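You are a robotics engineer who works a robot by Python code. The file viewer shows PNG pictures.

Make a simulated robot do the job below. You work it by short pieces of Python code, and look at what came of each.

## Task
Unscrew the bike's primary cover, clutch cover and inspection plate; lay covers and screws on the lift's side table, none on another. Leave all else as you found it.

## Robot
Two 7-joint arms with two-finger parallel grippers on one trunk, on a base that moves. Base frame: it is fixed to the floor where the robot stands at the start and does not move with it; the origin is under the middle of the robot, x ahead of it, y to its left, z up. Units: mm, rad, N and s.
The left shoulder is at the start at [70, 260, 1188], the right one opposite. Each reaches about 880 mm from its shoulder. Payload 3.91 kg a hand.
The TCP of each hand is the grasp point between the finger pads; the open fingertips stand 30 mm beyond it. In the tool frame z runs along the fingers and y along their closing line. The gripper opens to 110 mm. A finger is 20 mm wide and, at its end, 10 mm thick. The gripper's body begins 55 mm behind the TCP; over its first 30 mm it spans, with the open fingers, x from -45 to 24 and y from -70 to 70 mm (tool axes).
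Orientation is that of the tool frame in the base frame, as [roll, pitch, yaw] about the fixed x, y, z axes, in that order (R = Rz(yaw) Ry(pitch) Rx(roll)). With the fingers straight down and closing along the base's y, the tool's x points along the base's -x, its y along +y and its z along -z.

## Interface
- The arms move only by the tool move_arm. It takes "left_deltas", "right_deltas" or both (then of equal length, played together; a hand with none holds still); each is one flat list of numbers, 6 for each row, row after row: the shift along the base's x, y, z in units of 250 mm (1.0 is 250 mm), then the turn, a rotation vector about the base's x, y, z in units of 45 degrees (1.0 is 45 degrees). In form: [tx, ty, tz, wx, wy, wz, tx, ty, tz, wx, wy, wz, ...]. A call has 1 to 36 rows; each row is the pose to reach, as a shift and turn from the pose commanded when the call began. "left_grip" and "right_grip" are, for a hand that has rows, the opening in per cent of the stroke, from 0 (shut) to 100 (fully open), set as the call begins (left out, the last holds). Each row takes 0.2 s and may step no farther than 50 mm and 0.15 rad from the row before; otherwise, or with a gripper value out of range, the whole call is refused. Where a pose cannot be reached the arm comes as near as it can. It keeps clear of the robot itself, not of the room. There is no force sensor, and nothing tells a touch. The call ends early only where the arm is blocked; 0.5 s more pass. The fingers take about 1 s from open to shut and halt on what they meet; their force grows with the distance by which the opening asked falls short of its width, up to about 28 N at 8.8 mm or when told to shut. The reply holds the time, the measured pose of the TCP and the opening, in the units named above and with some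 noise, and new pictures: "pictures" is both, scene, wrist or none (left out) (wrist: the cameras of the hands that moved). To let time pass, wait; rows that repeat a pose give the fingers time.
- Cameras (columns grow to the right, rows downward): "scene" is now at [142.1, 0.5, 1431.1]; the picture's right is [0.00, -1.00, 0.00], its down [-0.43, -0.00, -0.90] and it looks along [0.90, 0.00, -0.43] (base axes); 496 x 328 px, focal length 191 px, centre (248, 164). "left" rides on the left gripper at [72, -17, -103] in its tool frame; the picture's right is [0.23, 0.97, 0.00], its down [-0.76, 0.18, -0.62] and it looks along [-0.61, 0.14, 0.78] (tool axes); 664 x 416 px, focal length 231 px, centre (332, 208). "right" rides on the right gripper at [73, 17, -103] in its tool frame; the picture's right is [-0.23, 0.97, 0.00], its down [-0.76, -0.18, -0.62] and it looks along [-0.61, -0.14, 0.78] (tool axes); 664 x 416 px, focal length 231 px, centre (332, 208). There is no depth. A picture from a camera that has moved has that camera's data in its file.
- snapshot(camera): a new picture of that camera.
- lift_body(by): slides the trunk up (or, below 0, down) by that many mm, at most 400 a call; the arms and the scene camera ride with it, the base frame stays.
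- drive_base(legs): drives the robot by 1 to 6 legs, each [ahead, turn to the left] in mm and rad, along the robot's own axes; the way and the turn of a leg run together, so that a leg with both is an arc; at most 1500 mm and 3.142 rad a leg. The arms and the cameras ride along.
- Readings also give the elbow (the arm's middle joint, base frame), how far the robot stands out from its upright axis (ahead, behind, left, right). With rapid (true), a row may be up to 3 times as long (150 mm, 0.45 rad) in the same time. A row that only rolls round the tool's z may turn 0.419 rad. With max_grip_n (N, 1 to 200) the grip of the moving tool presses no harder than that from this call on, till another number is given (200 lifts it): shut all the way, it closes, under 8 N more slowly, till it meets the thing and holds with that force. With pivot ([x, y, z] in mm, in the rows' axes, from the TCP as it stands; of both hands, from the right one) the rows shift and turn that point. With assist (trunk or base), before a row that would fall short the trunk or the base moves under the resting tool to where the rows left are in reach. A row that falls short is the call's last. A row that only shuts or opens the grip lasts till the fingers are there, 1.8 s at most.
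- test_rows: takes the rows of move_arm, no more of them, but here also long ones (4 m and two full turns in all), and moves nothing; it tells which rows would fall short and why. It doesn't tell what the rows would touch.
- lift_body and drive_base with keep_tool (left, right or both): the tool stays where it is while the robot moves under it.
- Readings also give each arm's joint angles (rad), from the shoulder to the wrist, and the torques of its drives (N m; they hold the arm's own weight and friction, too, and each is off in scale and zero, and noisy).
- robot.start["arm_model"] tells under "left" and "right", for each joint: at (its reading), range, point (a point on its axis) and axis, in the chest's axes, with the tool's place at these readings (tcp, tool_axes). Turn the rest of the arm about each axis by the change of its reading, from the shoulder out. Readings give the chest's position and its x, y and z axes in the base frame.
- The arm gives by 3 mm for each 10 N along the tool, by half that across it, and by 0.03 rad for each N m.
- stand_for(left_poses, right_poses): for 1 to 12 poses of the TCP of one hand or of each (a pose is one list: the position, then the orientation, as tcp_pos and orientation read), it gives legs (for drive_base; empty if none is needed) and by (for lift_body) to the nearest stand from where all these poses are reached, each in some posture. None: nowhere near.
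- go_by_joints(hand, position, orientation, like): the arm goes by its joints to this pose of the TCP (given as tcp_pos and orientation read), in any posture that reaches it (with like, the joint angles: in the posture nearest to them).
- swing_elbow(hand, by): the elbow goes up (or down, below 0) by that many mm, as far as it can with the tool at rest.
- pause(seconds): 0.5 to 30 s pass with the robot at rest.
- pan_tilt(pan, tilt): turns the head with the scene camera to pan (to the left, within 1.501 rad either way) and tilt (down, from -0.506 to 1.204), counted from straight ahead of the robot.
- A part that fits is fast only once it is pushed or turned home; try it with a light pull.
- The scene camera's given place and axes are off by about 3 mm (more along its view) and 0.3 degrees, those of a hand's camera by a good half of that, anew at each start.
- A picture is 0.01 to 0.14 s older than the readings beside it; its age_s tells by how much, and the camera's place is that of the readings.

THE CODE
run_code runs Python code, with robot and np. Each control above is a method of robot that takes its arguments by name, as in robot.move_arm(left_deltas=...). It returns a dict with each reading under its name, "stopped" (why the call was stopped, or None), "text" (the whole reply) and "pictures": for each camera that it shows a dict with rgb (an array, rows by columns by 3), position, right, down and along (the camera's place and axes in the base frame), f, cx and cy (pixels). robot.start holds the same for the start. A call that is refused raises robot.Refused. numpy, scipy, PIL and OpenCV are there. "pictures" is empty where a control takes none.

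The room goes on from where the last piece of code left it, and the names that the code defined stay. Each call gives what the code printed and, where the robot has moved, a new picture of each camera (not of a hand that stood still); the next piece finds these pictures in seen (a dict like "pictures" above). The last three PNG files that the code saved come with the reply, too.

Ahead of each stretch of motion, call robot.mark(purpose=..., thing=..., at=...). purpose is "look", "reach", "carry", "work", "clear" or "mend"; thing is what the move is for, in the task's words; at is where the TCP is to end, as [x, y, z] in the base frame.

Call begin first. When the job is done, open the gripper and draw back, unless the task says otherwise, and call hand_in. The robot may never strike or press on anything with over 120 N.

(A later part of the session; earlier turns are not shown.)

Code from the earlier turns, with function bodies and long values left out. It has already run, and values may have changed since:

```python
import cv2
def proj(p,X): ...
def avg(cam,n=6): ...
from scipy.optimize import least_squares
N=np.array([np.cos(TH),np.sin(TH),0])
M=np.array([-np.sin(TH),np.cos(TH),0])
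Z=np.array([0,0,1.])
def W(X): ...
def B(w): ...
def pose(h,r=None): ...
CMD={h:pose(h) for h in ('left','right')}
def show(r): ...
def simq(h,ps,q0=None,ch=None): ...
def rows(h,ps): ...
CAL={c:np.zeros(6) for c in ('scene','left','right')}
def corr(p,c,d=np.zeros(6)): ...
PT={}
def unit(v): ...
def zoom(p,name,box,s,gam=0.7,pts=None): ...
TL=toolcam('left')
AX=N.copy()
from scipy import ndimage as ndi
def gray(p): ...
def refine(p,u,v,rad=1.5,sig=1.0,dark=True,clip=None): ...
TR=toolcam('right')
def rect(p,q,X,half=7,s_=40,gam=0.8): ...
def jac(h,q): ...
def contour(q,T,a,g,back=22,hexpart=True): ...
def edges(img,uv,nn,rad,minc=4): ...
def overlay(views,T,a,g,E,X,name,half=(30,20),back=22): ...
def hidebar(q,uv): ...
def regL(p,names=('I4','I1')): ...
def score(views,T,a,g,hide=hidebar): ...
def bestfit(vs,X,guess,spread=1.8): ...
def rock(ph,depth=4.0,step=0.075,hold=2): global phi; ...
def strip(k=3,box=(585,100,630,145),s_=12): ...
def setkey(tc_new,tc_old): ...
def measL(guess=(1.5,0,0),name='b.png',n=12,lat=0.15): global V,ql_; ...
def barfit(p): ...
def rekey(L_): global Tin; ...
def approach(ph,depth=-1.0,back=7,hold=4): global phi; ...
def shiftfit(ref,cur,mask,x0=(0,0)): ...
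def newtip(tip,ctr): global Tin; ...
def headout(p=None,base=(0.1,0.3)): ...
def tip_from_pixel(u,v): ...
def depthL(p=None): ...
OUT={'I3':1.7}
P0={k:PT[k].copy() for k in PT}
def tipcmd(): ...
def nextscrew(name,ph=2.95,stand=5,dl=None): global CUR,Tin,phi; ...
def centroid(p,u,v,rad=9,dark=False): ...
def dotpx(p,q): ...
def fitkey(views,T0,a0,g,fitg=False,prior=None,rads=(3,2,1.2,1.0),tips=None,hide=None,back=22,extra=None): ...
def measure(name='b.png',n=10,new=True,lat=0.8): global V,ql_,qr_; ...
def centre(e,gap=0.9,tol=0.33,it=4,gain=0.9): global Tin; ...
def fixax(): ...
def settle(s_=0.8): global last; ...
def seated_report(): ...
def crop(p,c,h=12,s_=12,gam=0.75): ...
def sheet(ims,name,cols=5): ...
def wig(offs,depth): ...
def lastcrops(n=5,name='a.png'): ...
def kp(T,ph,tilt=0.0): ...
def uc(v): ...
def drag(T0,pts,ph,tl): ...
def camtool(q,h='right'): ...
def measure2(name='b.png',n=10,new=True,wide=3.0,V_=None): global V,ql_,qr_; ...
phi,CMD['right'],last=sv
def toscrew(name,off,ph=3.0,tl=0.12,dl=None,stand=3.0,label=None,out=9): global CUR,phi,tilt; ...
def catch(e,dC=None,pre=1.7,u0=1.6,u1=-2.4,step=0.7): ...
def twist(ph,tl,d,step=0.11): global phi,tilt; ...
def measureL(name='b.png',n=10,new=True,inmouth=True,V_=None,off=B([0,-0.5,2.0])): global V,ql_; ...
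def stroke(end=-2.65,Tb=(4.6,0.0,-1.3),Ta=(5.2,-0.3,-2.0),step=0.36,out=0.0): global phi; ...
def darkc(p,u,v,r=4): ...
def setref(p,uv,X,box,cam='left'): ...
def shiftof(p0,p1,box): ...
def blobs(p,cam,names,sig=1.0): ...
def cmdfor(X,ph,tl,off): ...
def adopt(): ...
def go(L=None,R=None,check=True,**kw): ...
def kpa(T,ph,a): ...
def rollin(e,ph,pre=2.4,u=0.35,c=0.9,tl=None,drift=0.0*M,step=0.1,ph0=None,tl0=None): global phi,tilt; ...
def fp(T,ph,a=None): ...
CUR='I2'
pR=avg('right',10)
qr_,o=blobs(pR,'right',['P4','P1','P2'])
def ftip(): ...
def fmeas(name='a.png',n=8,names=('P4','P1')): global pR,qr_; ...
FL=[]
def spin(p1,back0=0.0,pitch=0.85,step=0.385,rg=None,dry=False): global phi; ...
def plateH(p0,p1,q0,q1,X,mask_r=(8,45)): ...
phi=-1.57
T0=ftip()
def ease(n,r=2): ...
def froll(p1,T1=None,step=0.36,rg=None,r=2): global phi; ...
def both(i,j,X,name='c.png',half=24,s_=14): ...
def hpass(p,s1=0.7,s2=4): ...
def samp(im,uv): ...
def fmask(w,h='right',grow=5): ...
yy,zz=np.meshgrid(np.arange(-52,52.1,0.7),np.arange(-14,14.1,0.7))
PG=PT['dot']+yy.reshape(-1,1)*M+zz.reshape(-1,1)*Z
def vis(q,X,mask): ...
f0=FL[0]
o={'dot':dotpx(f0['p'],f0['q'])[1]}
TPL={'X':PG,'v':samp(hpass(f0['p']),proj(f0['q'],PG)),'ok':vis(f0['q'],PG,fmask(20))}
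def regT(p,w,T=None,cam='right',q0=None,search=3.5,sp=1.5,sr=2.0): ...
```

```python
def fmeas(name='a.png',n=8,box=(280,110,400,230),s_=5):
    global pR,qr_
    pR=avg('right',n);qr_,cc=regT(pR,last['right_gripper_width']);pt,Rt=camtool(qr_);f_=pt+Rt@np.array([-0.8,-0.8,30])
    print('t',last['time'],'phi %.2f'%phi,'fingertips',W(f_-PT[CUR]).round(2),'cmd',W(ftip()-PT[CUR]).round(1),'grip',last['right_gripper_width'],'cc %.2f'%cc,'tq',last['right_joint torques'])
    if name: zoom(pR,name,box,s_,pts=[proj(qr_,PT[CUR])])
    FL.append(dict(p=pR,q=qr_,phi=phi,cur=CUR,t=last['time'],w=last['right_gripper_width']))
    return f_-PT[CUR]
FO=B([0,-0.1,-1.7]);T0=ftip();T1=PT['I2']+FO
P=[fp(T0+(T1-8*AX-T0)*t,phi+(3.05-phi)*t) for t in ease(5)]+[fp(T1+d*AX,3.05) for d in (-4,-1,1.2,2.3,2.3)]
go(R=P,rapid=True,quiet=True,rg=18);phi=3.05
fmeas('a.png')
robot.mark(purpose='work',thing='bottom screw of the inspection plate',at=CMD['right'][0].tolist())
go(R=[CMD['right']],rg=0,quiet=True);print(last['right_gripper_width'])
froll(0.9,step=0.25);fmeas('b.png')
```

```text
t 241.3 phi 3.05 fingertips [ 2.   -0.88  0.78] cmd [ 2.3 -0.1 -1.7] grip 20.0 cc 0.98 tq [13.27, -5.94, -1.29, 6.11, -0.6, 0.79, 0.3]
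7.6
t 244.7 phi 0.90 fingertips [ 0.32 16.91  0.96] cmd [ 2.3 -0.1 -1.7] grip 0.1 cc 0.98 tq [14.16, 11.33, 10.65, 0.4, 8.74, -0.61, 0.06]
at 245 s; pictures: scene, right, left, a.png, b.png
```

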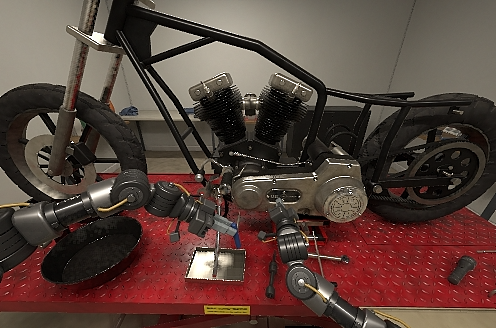

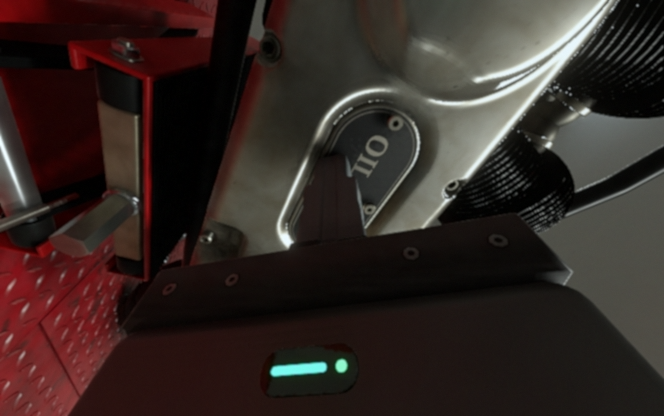

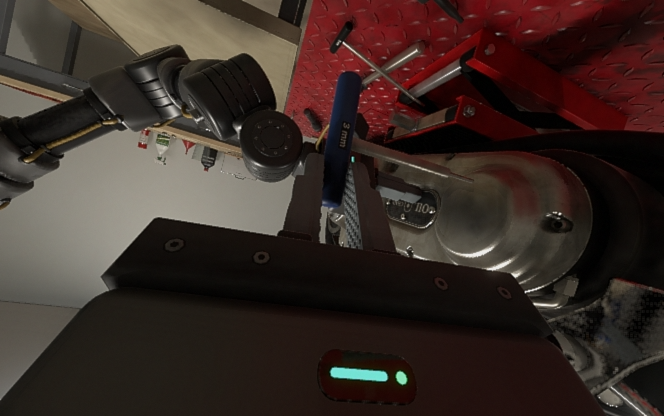

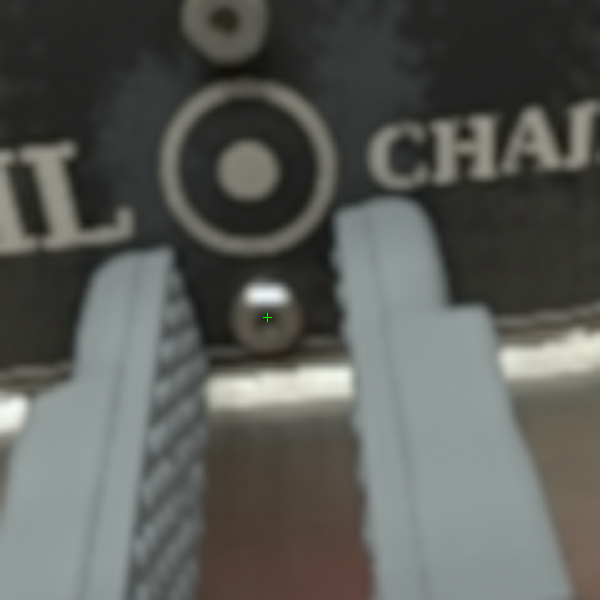

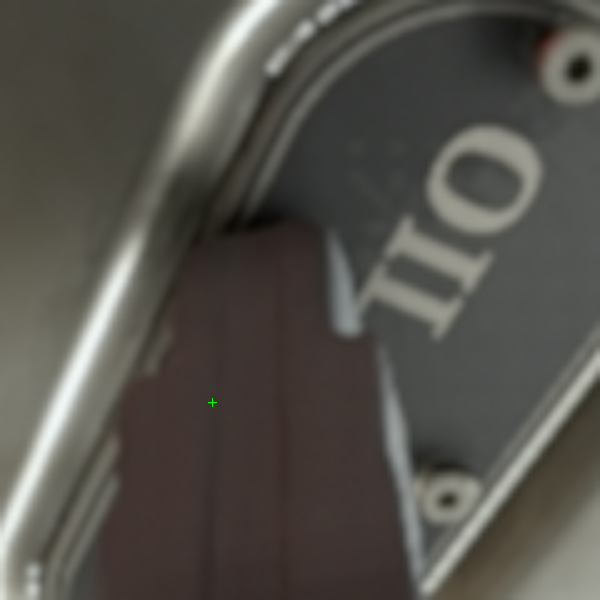

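```python
robot.mark(purpose='mend',thing='fingers that slid off the bottom screw',at=(CMD['right'][0]-12*AX).tolist())
X=PT['I2']
P=[fp(X+B(d),phi) for d in [(1,6,-1),(0,12,-0.5),(-0.5,17,0),(-2,19.5,0),(-7,20,0),(-12,16,-1),(-12,6,-1.5),(-12,0,-1.7)]]
go(R=P,quiet=True);go(R=[CMD['right']],rg=24,quiet=True);fmeas('a.png',n=16)
def heads(f_,keys=('I1','I2','I3','I4'),name=None):
    """height of each socket above its first place, from one registered view"""
    out={};ims=[]
    for k in keys:
        u=proj(f_['q'],PT[k])
        if not vis(f_['q'],PT[k][None],fmask(f_.get('w',20),grow=3))[0]: continue
        c=darkc(f_['p'],*refine(f_['p'],*u,rad=2.5,sig=1.0),r=3);d=proj(f_['q'],PT[k]-N)-u
        out[k]=(round(float((c-u)@d/(d@d)),2),round(float(np.cross(unit(np.r_[d,0]),np.r_[c-u,0])[2]),2))
    return out
for f_ in FL:
    if 'q2' in f_: f_['q']=f_['q2']
for i,w in zip(range(9),(20,7.5,0,20.2,17.3,17.8,20,26.1,26.1)): FL[i]['w']=w
for f_ in FL: print(f_['t'],'%.2f'%f_['phi'],heads(f_))
```

```text
t 247.6 phi 0.90 fingertips [-11.2    1.58  -0.18] cmd [-12.    0.   -1.7] grip 26.0 cc 0.91 tq [14.98, -2.77, 2.99, 5.3, 0.55, 0.83, 0.28]
222.1 3.20 {'I1': (0.79, 0.12), 'I2': (1.33, -0.29), 'I3': (0.08, -0.09), 'I4': (1.0, -0.21)}
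222.6 3.20 {'I1': (0.73, 0.17), 'I3': (0.08, -0.08), 'I4': (1.27, -0.3)}
227.0 -3.08 {'I1': (0.93, 0.01), 'I3': (0.01, -0.02), 'I4': (1.21, -0.0)}
228.1 -3.08 {'I1': (0.63, 0.06), 'I2': (0.39, -0.04), 'I3': (-0.04, 0.02), 'I4': (1.17, -0.11)}
230.9 -1.57 {'I1': (0.27, -0.33)}
232.2 -1.57 {'I1': (1.04, -0.18)}
234.6 -1.57 {'I1': (1.55, -0.25), 'I3': (2.78, -0.2)}
236.1 -1.30 {'I1': (1.15, -0.48), 'I2': (-0.05, -0.54), 'I3': (-0.13, -0.29)}
239.2 1.84 {'I2': (1.48, 0.59), 'I3': (-1.47, 0.56), 'I4': (1.49, 0.19)}
241.3 3.05 {'I1': (0.98, -0.05), 'I2': (0.52, 0.04), 'I3': (0.2, -0.07), 'I4': (1.39, -0.17)}
244.7 0.90 {'I3': (-0.88, -0.35)}
247.6 0.90 {'I1': (0.64, 0.21), 'I2': (-0.03, 0.57), 'I3': (-0.94, -0.25)}
at 248 s; pictures: scene, right, left, a.png
```

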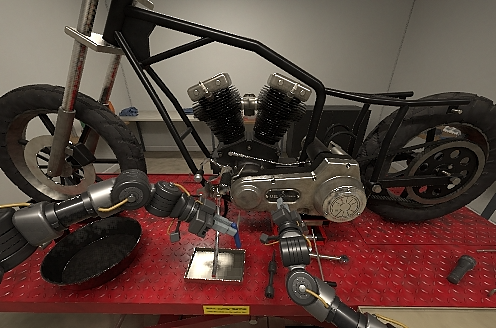

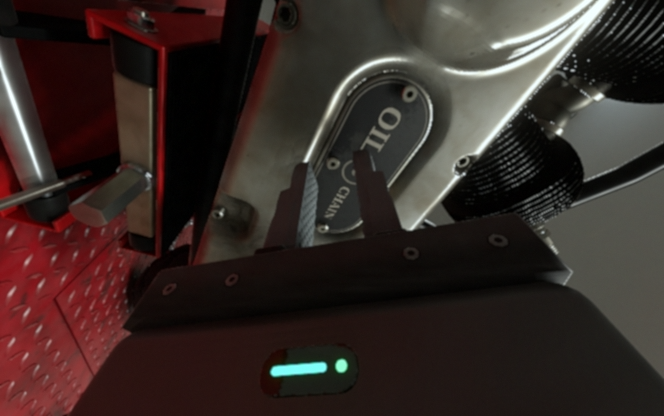

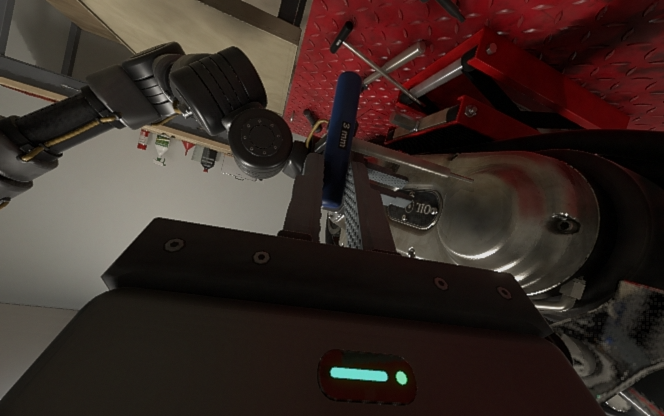

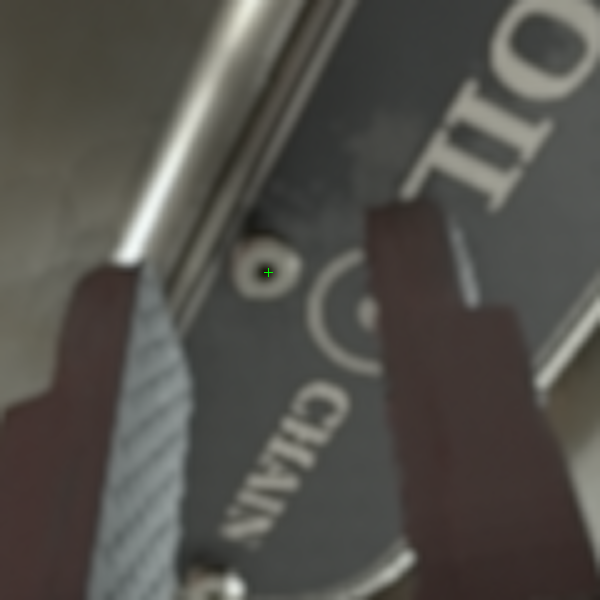

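```python
print(W(PT['I3']),W(P0['I3']));OUT['I2']=0.0
CUR='I3';T0=ftip();T1=PT['I3']+FO
fr=ease(8);P=[fp(T0+(T1-9*AX-T0)*t-14*AX*np.sin(np.pi*t),phi+(3.05-phi)*t) for t in fr]+[fp(T1-9*AX,3.05)]
pl_,Rl_=CMD['left'];Pl=[(pl_+B([0,35,0])*min(1,1.5*t),Rl_) for t in fr]
robot.mark(purpose='reach',thing='front screw of the inspection plate',at=P[-1][0].tolist())
go(L=Pl,R=P,rapid=True,quiet=True,rg=18);phi=3.05;settle(0.5)
e=fmeas('a.png',box=(250,90,420,230));print(heads(FL[-1]))
```

```text
[ 974.401  -81.553 1012.373] [ 976.101  -81.553 1012.373]
t 251.2 phi 3.05 fingertips [-7.49 -0.15 -1.31] cmd [-9.  -0.1 -1.7] grip 20.0 cc 0.93 tq [13.49, -7.64, -1.15, 6.45, -0.66, 0.83, 0.27]
{'I1': (0.79, 0.15), 'I2': (0.69, -0.02), 'I3': (-0.06, -0.16), 'I4': (1.49, -0.12)}
at 251 s; pictures: scene, right, left, a.png
```

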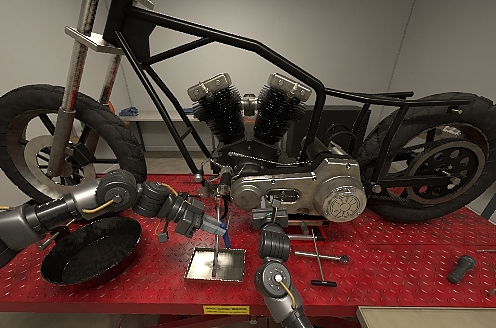

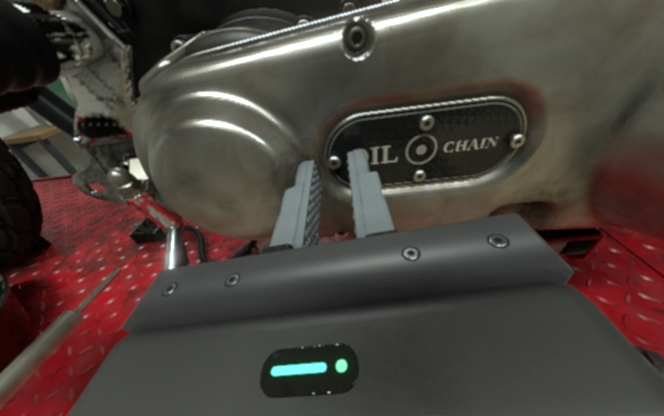

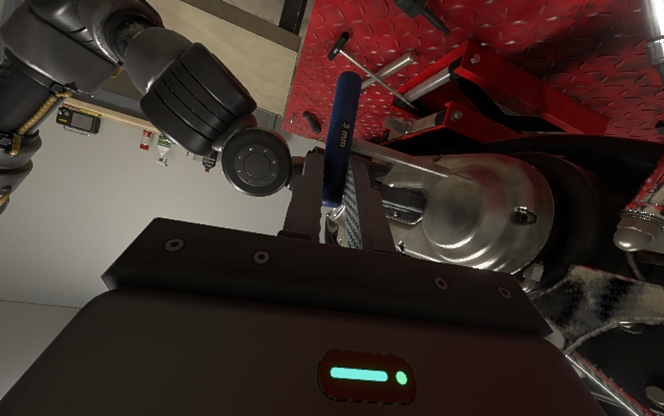

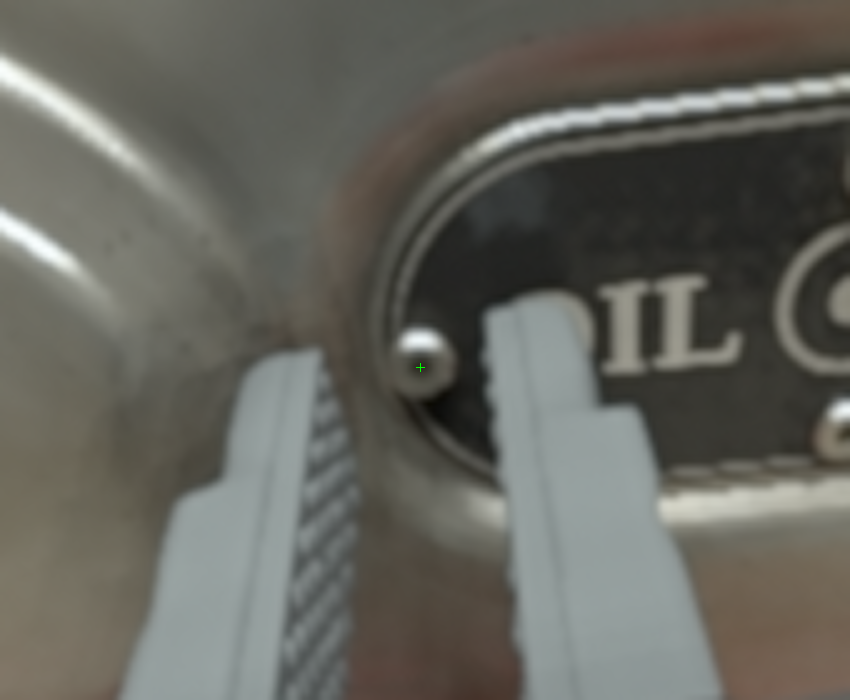

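```python
T1=ftip()+B([11.0,0.1,0.9])
go(R=[fp(T1+d*AX,phi) for d in (-6,-2.5,-0.5,0,0)],rg=14,quiet=True);settle(0.5);fmeas('a.png')
robot.mark(purpose='work',thing='front screw of the inspection plate',at=CMD['right'][0].tolist())
go(R=[CMD['right']],rg=0,quiet=True);fmeas(None)
froll(2.45,step=0.15,r=1);fmeas('b.png')
```

```text
t 252.8 phi 3.05 fingertips [ 1.52 -0.43  0.51] cmd [ 2.   0.  -0.8] grip 14.7 cc 0.94 tq [14.57, -7.41, -0.94, 6.33, -0.75, 0.83, 0.25]
t 253.5 phi 3.05 fingertips [ 1.56 -0.14  0.48] cmd [ 2.   0.  -0.8] grip 7.8 cc 0.94 tq [14.89, -7.45, -0.6, 5.8, -0.66, 0.87, 0.28]
t 254.7 phi 2.45 fingertips [1.42 0.21 0.43] cmd [ 2.   0.  -0.8] grip 7.6 cc 0.87 tq [15.08, -5.95, 0.5, 5.57, -0.27, 0.73, 0.27]
at 255 s; pictures: scene, right, a.png, b.png
```

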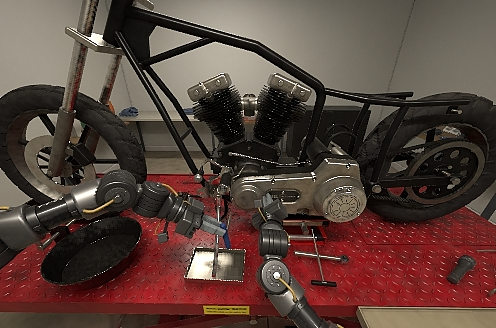

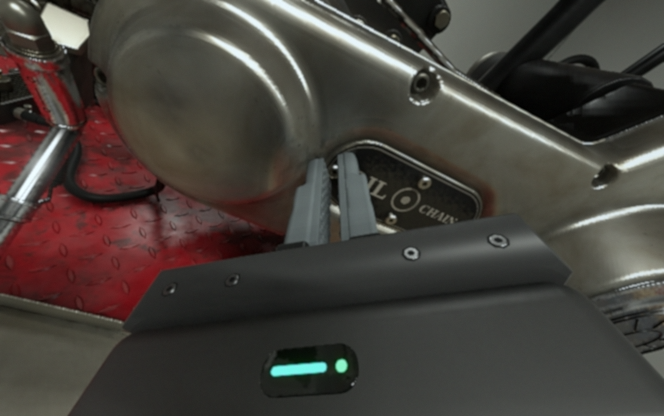

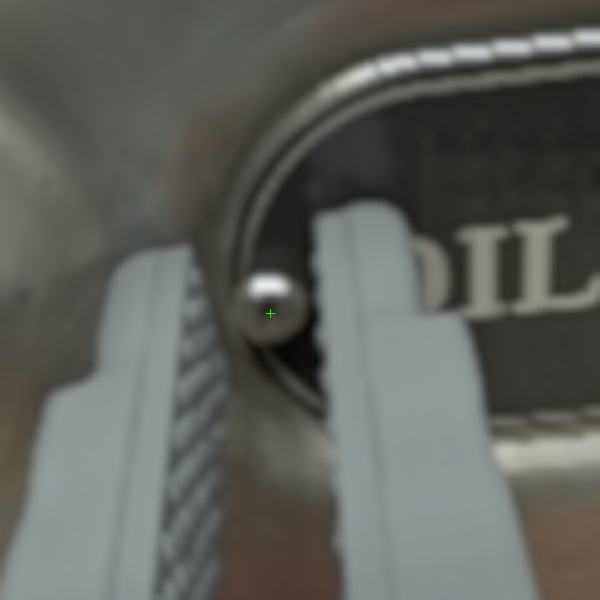

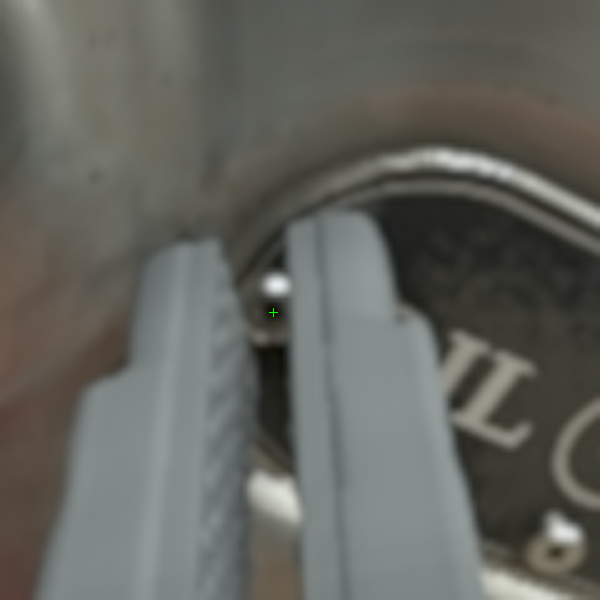

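```python
def spin2(p1,step=0.25,pitch=0.9,extra=0.0):
    froll(p1,ftip()-AX*(pitch*(phi-p1)/6.283+extra),step=step,r=1)
for p1 in (0.7,-1.2,-3.1):
    spin2(p1);e=fmeas('a.png')
    if last['right_gripper_width']<6 or np.hypot(*W(e)[1:])>3.5: break
```

```text
t 257.0 phi 0.70 fingertips [ 0.59  1.55 -1.28] cmd [ 1.7  0.  -0.8] grip 7.6 cc 0.62 tq [17.71, -2.49, 4.7, 4.2, 1.2, 1.03, 0.26]
t 259.1 phi -1.20 fingertips [ 0.5  -0.3  -0.79] cmd [ 1.5 -0.  -0.8] grip 7.6 cc 0.94 tq [19.94, -2.74, 6.25, 0.61, 1.44, 1.17, 0.26]
t 261.3 phi -3.10 fingertips [ 0.3  -0.24  0.21] cmd [ 1.2 -0.  -0.8] grip 7.6 cc 0.96 tq [19.08, -0.36, 5.0, -3.07, 1.92, 0.28, 0.21]
at 261 s; pictures: scene, right, a.png
```

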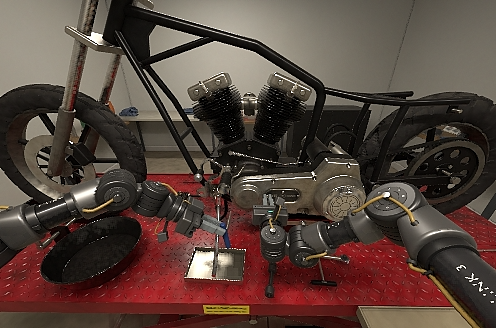

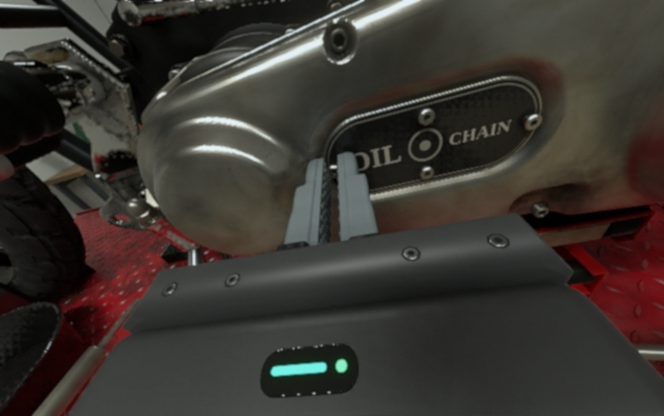

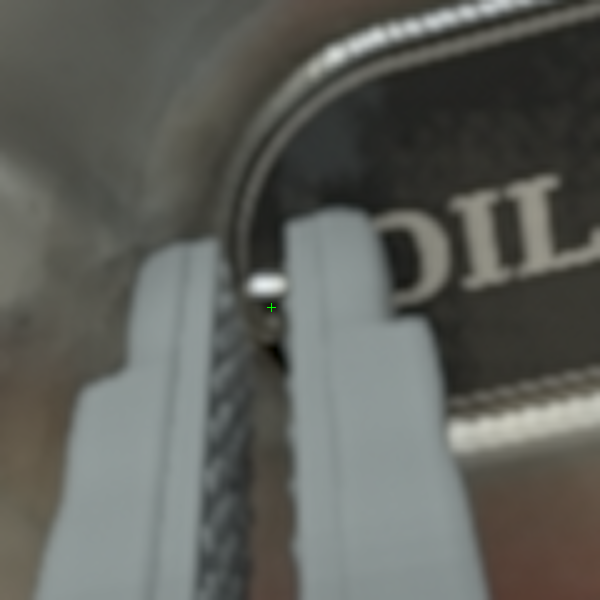

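```python
T0=ftip();go(R=[fp(T0-d*AX,phi) for d in (2,4.5,4.5)],quiet=True);e=fmeas('a.png');show(last)
```

```text
t 262.0 phi -3.10 fingertips [ 0.32 -0.25  0.22] cmd [-3.3 -0.  -0.8] grip 7.6 cc 0.96 tq [19.02, -1.85, 4.91, -0.69, 2.26, -0.19, 0.27]
t=262.0 stopped=None
 left W=[ 797.5   84.1 1029.8] err=[ 0.6  0.8 -0.4] rot=[-0.002  0.005 -0.001] grip=15.6 q=[ 1.46  0.73 -1.39  1.76 -0.79  0.34  1.34]
 right W=[ 944.7  -80.4 1011.1] err=[ 3.6  1.2 -0.5] rot=[-0.013  0.003 -0.003] grip=7.6 q=[ 1.6   0.18 -2.33  1.6   0.69 -1.43 -1.48]
at 262 s; pictures: scene, a.png
```

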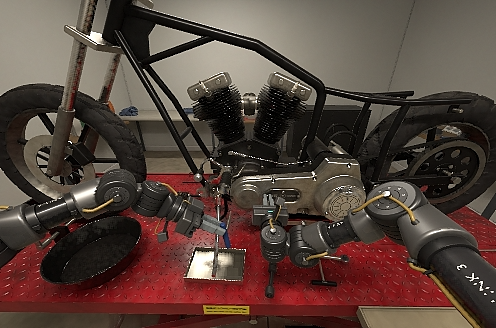

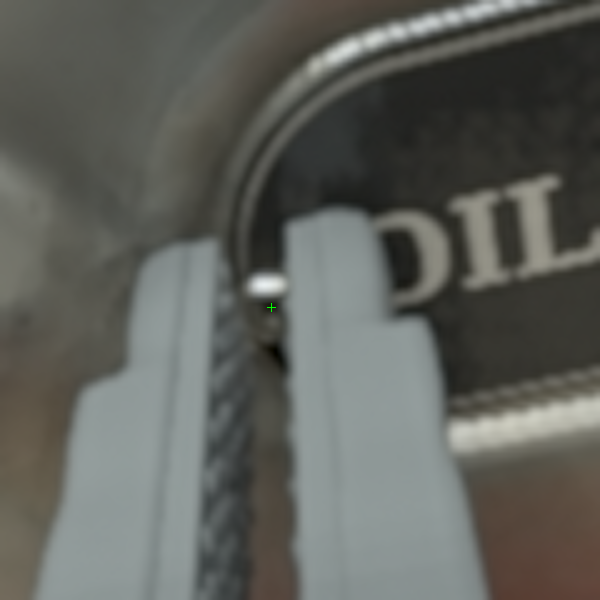

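```python
def lastok(p1s,T):
    for p1 in p1s:
        n=int(np.ceil(abs(p1-phi)/0.3));P=[fp(T,phi+(p1-phi)*i/n) for i in range(1,n+1)]
        if 'every row' in robot.test_rows(right_deltas=rows('right',P))['text']: return p1
p1=lastok(np.arange(-5.2,-3.2,0.2),ftip())+0.15;print(p1)
spin2(p1,extra=-2.0);e=fmeas('a.png');show(last)
```

```text
-5.05
numpy/lib/_function_base_impl.py:571: RuntimeWarning: Mean of empty slice.
  avg = a.mean(axis, **keepdims_kw)
numpy/_core/_methods.py:136: RuntimeWarning: invalid value encountered in divide
  ret = um.true_divide(
numpy/lib/_function_base_impl.py:3057: RuntimeWarning: Degrees of freedom <= 0 for slice
  c = cov(x, y, rowvar, dtype=dtype)
numpy/lib/_function_base_impl.py:2914: RuntimeWarning: divide by zero encountered in divide
  c *= np.true_divide(1, fact)
numpy/lib/_function_base_impl.py:2914: RuntimeWarning: invalid value encountered in multiply
  c *= np.true_divide(1, fact)
numpy/_core/fromnumeric.py:3860: RuntimeWarning: Mean of empty slice.
  return _methods._mean(a, axis=axis, dtype=dtype,
numpy/_core/_methods.py:144: RuntimeWarning: invalid value encountered in scalar divide
  ret = ret.dtype.type(ret / rcount)
Traceback (most recent call last):
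  File "code166", line 6, in <module>
    spin2(p1,extra=-2.0);e=fmeas('a.png');show(last)
                           ~~~~~^^^^^^^^^
  File "code160", line 3, in fmeas
    pR=avg('right',n);qr_,cc=regT(pR,last['right_gripper_width']);pt,Rt=camtool(qr_);f_=pt+Rt@np.array([-0.8,-0.8,30])
                             ~~~~^^^^^^^^^^^^^^^^^^^^^^^^^^^^^^^^
  File "code159", line 28, in regT
    S=least_squares(f,d0,loss='soft_l1',diff_step=None,x_scale=1.0,jac='3-point')
ValueError: Initial guess is outside of provided bounds
at 265 s; pictures: scene, right
```

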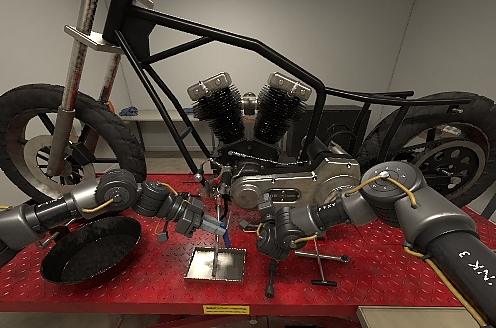

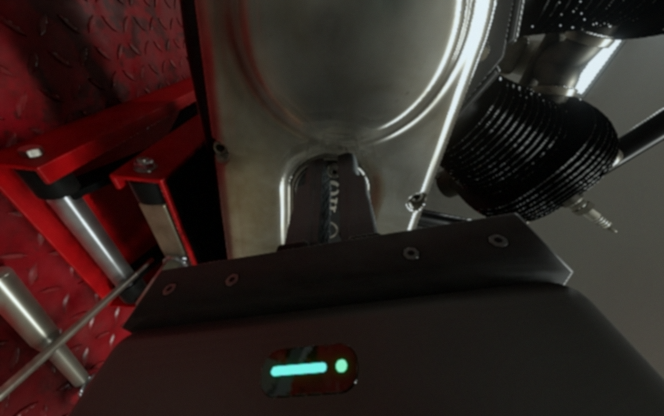

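```python
def moved(p0,p1):
    m=(1-fmask(10,grow=10)).astype(np.uint8);a,b=hpass(p0,1,6),hpass(p1,1,6)
    Wm=np.eye(2,3,dtype=np.float32);cc,Wm=cv2.findTransformECC(a,b,Wm,cv2.MOTION_AFFINE,(3,40,1e-5),m,3)
    c=np.array([332,150.]);return (Wm[:,:2]@c+Wm[:,2]-c).round(2),round(float((1-np.sqrt(np.linalg.det(Wm[:,:2])))*135),2),round(cc,2)
def tug(d=2.5):
    p0=avg('right',4);T0=ftip();go(R=[fp(T0-d*AX,phi)]*2,quiet=True);m=moved(p0,avg('right',4))
    print('tug',m,'grip',last['right_gripper_width'],'errN %.1f'%((pose('right')[0]-CMD['right'][0])@N));return abs(m[0][1])>0.6 or m[1]>0.9
print(tug());show(last)
```

```text
tug (array([ 0.22, -0.24]), 0.0, 0.95) grip 7.5 errN 2.7
False
t=265.1 stopped=None
 left W=[ 797.9   84.  1029.5] err=[ 1.   0.7 -0.7] rot=[-0.002  0.005 -0.001] grip=15.6 q=[ 1.46  0.73 -1.39  1.76 -0.79  0.34  1.34]
 right W=[ 943.   -80.9 1010.1] err=[ 2.7  0.6 -1.5] rot=[-0.016  0.003 -0.002] grip=7.5 q=[ 1.71  0.12 -2.26  1.63 -0.36 -1.45 -2.45]
at 265 s; pictures: scene
```

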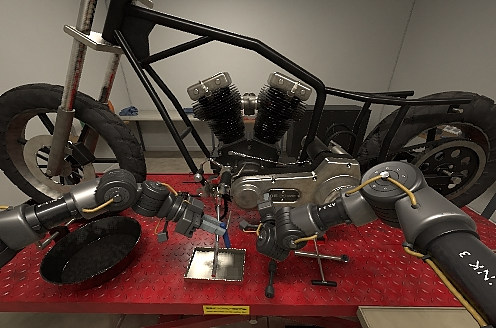

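```python
PT['I3']=PT['I3']-N*1.3;OUT['I3']=3.0
def rewind(p1=3.05,back=7.0,rg=15,step=0.385,off=None):
    """let go, back off, wind the wrist; ends hovering before the head"""
    global phi
    off=FO2 if off is None else off;T0=ftip();Tg=PT[CUR]+off+2.0*AX
    go(R=[fp(Tg,phi)],rg=rg,quiet=True)
    n=int(np.ceil(abs(p1-phi)/step))+1
    P=[fp(Tg-(back+2)*0.6*AX,phi)]+[fp(Tg-(back+2)*AX,phi+(p1-phi)*t) for t in ease(n,1)]+[fp(Tg-back*AX,p1)]
    go(R=P,rapid=True,quiet=True);phi=p1
FO2=B([0,0,-0.9])
print(simq('right',[fp(PT['I3']-7*AX,ph) for ph in np.linspace(phi,3.05,24)])[-1])
rewind();e=fmeas('a.png',box=(250,90,420,230));print(heads(FL[-1]));show(last)
```

```text
(array([ 0.611, -0.015, -0.811,  1.617,  0.857, -0.639,  2.983]), np.float64(0.0013594490515130243), np.float64(1.2999287936127107e-05))
Traceback (most recent call last):
  File "code168", line 12, in <module>
    rewind();e=fmeas('a.png',box=(250,90,420,230));print(heads(FL[-1]));show(last)
    ~~~~~~^^
  File "code168", line 9, in rewind
    go(R=P,rapid=True,quiet=True);phi=p1
    ~~^^^^^^^^^^^^^^^^^^^^^^^^^^^
  File "code134", line 10, in go
    t=robot.test_rows(**a)['text']
      ~~~~~~~~~~~~~~~^^^^^
Refused: 8.98820958750823 is not a number from -8.88889 to 8.88889
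at 266 s; pictures: scene, right
```

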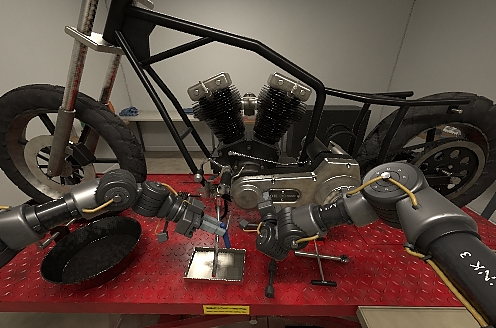

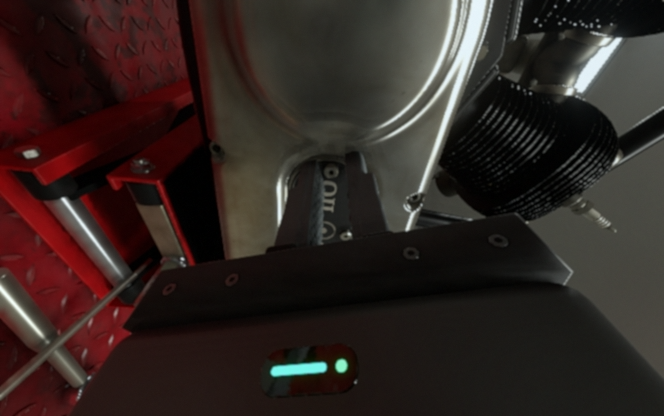

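```python
_rows=rows
def rows(h,ps):
    o=np.array(_rows(h,ps)).reshape(-1,6)
    for r_ in o:
        a=np.linalg.norm(r_[3:])
        if a>8.8: r_[3:]*=(a-8)/a
    return [float(x) for x in o.ravel()]
def windonly(p1=3.0,back=7.0,step=0.385,off=None):
    global phi
    off=FO2 if off is None else off;Tg=PT[CUR]+off+2.0*AX
    n=int(np.ceil(abs(p1-phi)/step))+1
    P=[fp(Tg-(back+2)*0.6*AX,phi)]+[fp(Tg-(back+2)*AX,phi+(p1-phi)*t) for t in ease(n,1)]+[fp(Tg-back*AX,p1)]
    go(R=P,rapid=True,quiet=True);phi=p1
try:
    windonly()
except robot.Refused as ex:
    print('refused',ex);windonly(1.8)
e=fmeas('a.png',box=(250,90,420,230));print(heads(FL[-1]));show(last)
```

```text
t 271.3 phi 3.00 fingertips [-4.19 -1.12 -0.53] cmd [-5.   0.  -0.9] grip 16.6 cc 0.93 tq [13.61, -6.68, -0.54, 6.41, -0.33, 0.88, 0.23]
{'I1': (0.85, -0.08), 'I2': (0.85, 0.11), 'I3': (-0.4, -0.23), 'I4': (1.18, 0.03)}
t=271.3 stopped=None
 left W=[ 796.4   84.1 1031. ] err=[-0.5  0.8  0.8] rot=[-0.003  0.003 -0.   ] grip=15.6 q=[ 1.46  0.73 -1.39  1.76 -0.79  0.34  1.34]
 right W=[ 939.6  -82.1 1010.8] err=[ 1.5 -0.5 -0.7] rot=[-0.015  0.007 -0.001] grip=16.6 q=[ 0.54 -0.12 -0.64  1.61  0.74 -0.57  2.81]
at 271 s; pictures: scene, right, a.png
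```

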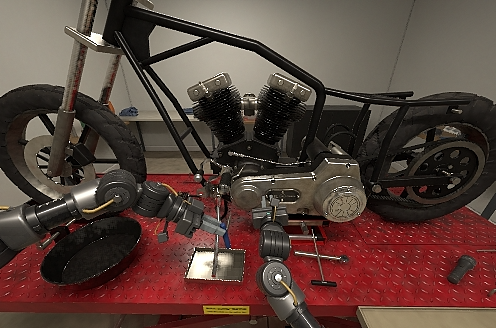

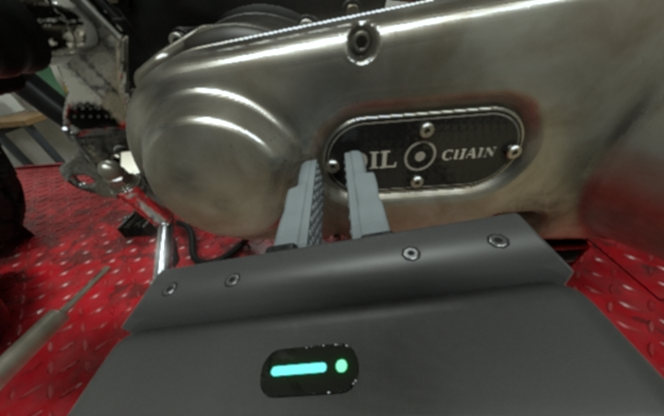

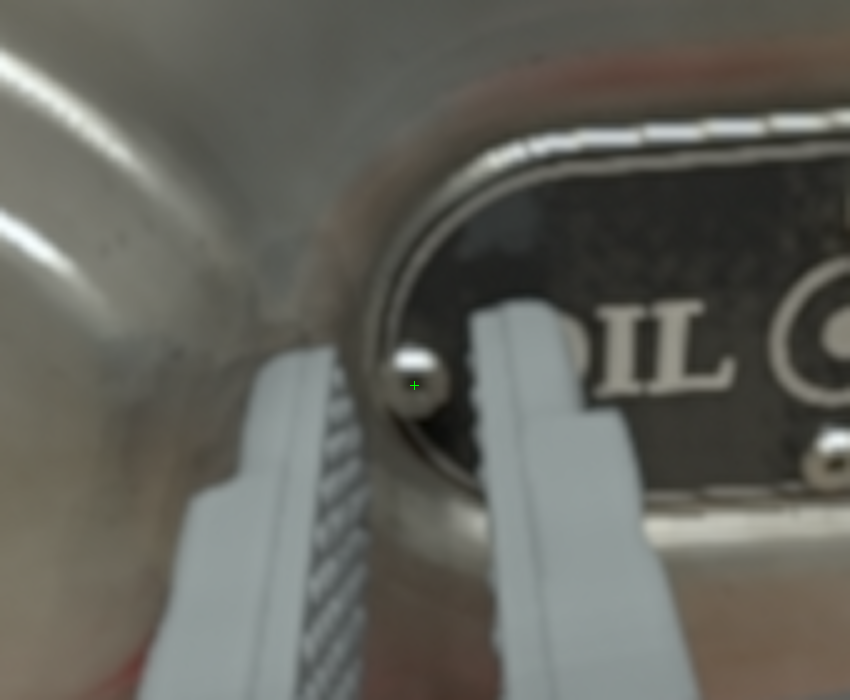

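```python
PT['I3']=PT['I3']+N*0.35;OUT['I3']=2.65
def grab(e=None,depth=2.7,gain=0.7):
    global FO2
    T=ftip()
    if e is not None:
        w=W(e);T=T+B([depth-w[0],-gain*w[1],-gain*w[2]])
    else: T=PT[CUR]+FO2+(depth-0.7)*AX
    go(R=[fp(T-2*AX,phi),fp(T,phi)],quiet=True)
    go(R=[CMD['right']],rg=0,quiet=True);return last['right_gripper_width']
def fullspin(p1=-4.9,step=0.3,bias=2.2,pitch=0.8):
    global phi
    T0=ftip();n=int(np.ceil((phi-p1)/step))+1;fr=ease(n,1);out=pitch*(phi-p1)/6.283
    P=[fp(T0-AX*(out*t+bias*min(1,1.5*t)),phi+(p1-phi)*t) for t in fr]
    go(R=P,rapid=True,quiet=True);phi=p1;PT[CUR]=PT[CUR]-N*out;OUT[CUR]=OUT.get(CUR,0)+out
print(grab(e))
fullspin();print(last['right_gripper_width'],W(pose('right')[0]-CMD['right'][0]))
free=tug();print(free,OUT)
```

```text
7.8
7.8 [1.618 1.218 0.556]
tug (array([ 0.48, -0.11]), -0.23, 0.95) grip 7.8 errN 4.1
False {'I3': 3.655888906573293, 'I2': 0.0, 'I4': 0.7, 'I1': 0.55}
at 280 s; pictures: scene, right
```

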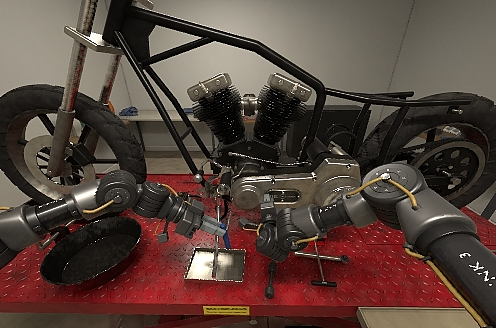

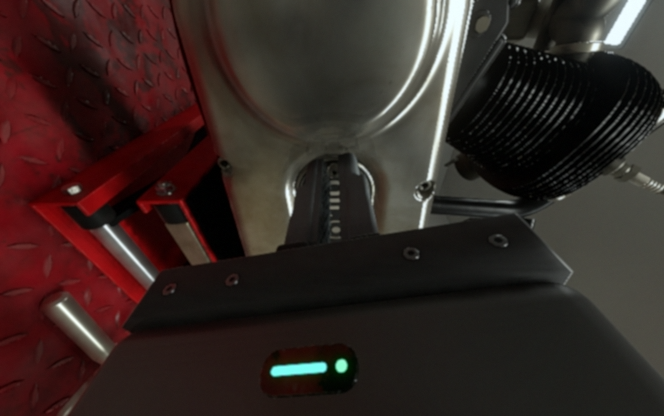

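```python
def cycle(bias=3.4,depth=2.7,step=0.32,p1=-4.9):
    rewind(3.0);e=fmeas(None,n=5);h=heads(FL[-1],(CUR,));print(' head',h)
    w=grab(e,depth)
    if not 6.5<w<9.5: print('bad grip',w);return 'bad'
    fullspin(p1,bias=bias,step=step);en=(pose('right')[0]-CMD['right'][0])@N;w=last['right_gripper_width'];print(' spun: grip',w,'errN %.1f'%en,'out %.1f'%OUT[CUR])
    if w<6.5: return 'slipped'
    if en<1.8 and tug(2.0): return 'free'
for i in range(2):
    r_=cycle()
    if r_: break
print(r_)
```

```text
t 285.8 phi 3.00 fingertips [-4.11 -0.3   0.24] cmd [-5.   0.  -0.9] grip 16.8 cc 0.93 tq [13.9, -6.58, -0.45, 6.11, -0.31, 0.9, 0.23]
 head {'I3': (0.1, 0.14)}
 spun: grip 8.0 errN 0.4 out 4.7
tug (array([-0.74, -0.73]), 0.49, 0.94) grip 8.0 errN 0.7
free
at 293 s; pictures: scene, right
```

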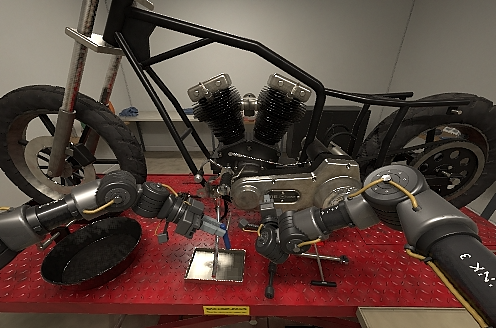

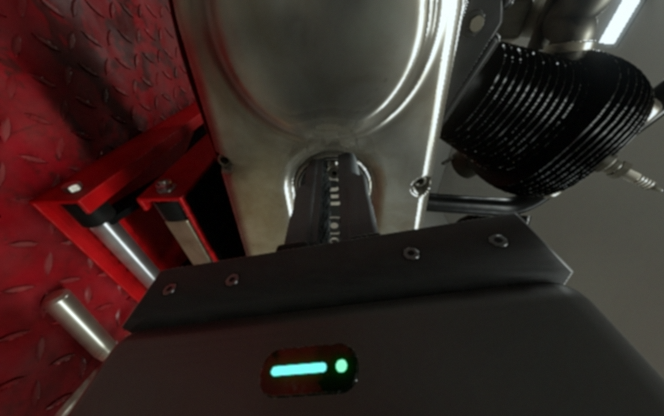

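```python
robot.mark(purpose='carry',thing='front screw of the inspection plate',at=(CMD['right'][0]-25*AX).tolist())
T0=ftip();go(R=[fp(T0-d*AX,phi) for d in (3,7,13,20,26)]);
pL=avg('left',10);q=corr(pL,CAL['left']);u=proj(q,ftip());zoom(pL,'b.png',(int(u[0])-40,int(u[1])-30,int(u[0])+50,int(u[1])+30),12)
pR=avg('right',8);zoom(pR,'a.png',(280,110,400,230),6,gam=0.5)
```

```text
t=294.7 stopped=None
 left W=[ 796.3   83.9 1029.5] err=[-0.5  0.6 -0.7] rot=[-0.002  0.003 -0.   ] grip=15.6 q=[ 1.45  0.73 -1.39  1.76 -0.79  0.34  1.34]
 right W=[ 914.   -80.3 1011. ] err=[ 2.1  1.  -0.3] rot=[-0.012 -0.001 -0.006] grip=8.0 q=[ 1.69  0.15 -2.25  1.74 -0.2  -1.56 -2.47]
at 295 s; pictures: scene, right, b.png, a.png
```

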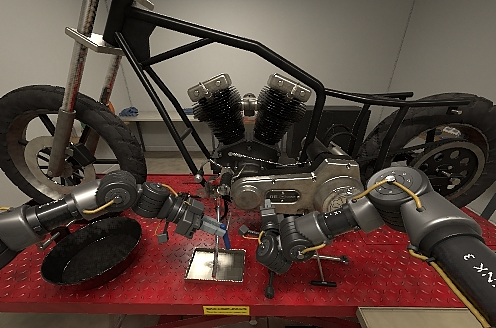

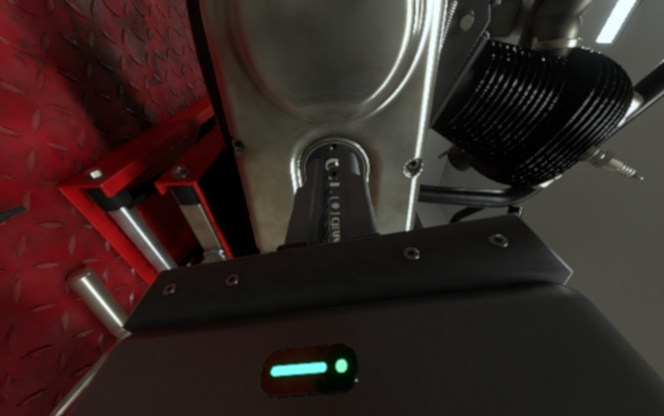

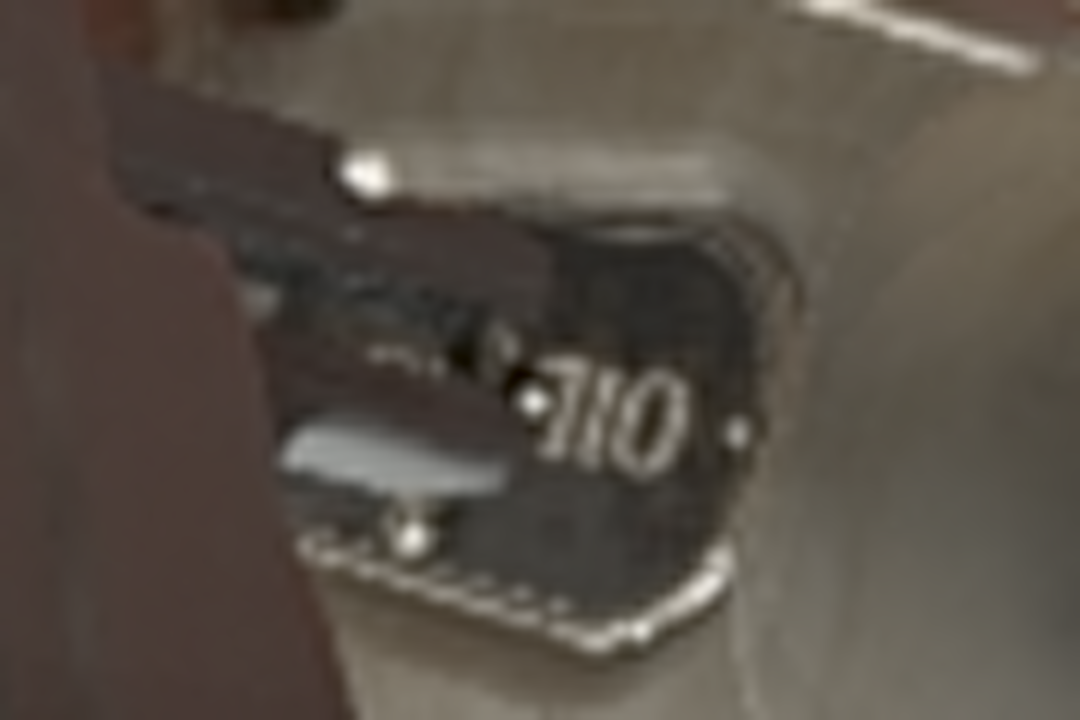

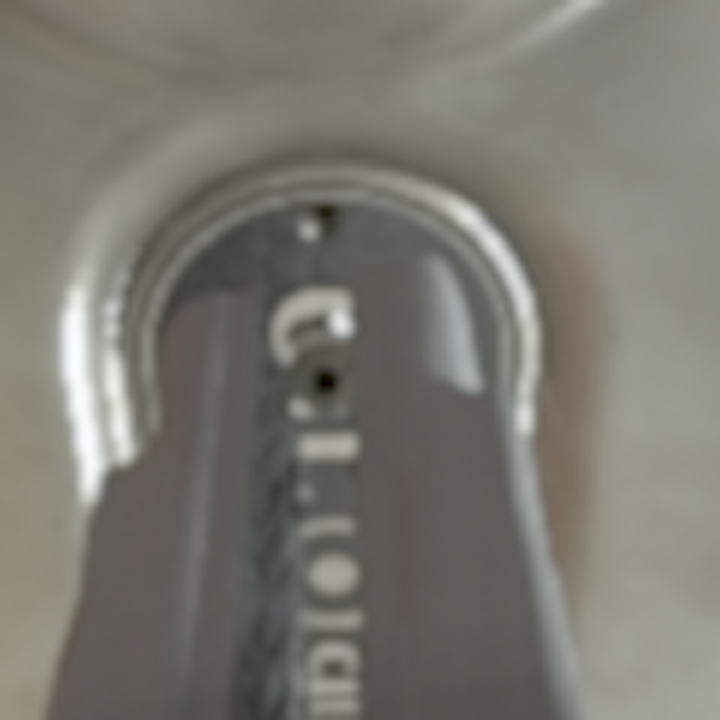

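```python
robot.mark(purpose='look',thing='side table',at=CMD['right'][0].tolist())
last=robot.pan_tilt(pan=-1.0,tilt=0.85)
pS=avg('scene',6);qS=corr(pS,CAL['scene'])
pts=[proj(qS,B([n_,l_,725])) for n_ in (215,484,754) for l_ in (-380,-682,-985)]
zoom(pS,'a.png',(0,0,496,328),3,gam=0.8,pts=pts)
```

```text
at 296 s; pictures: scene, a.png
```

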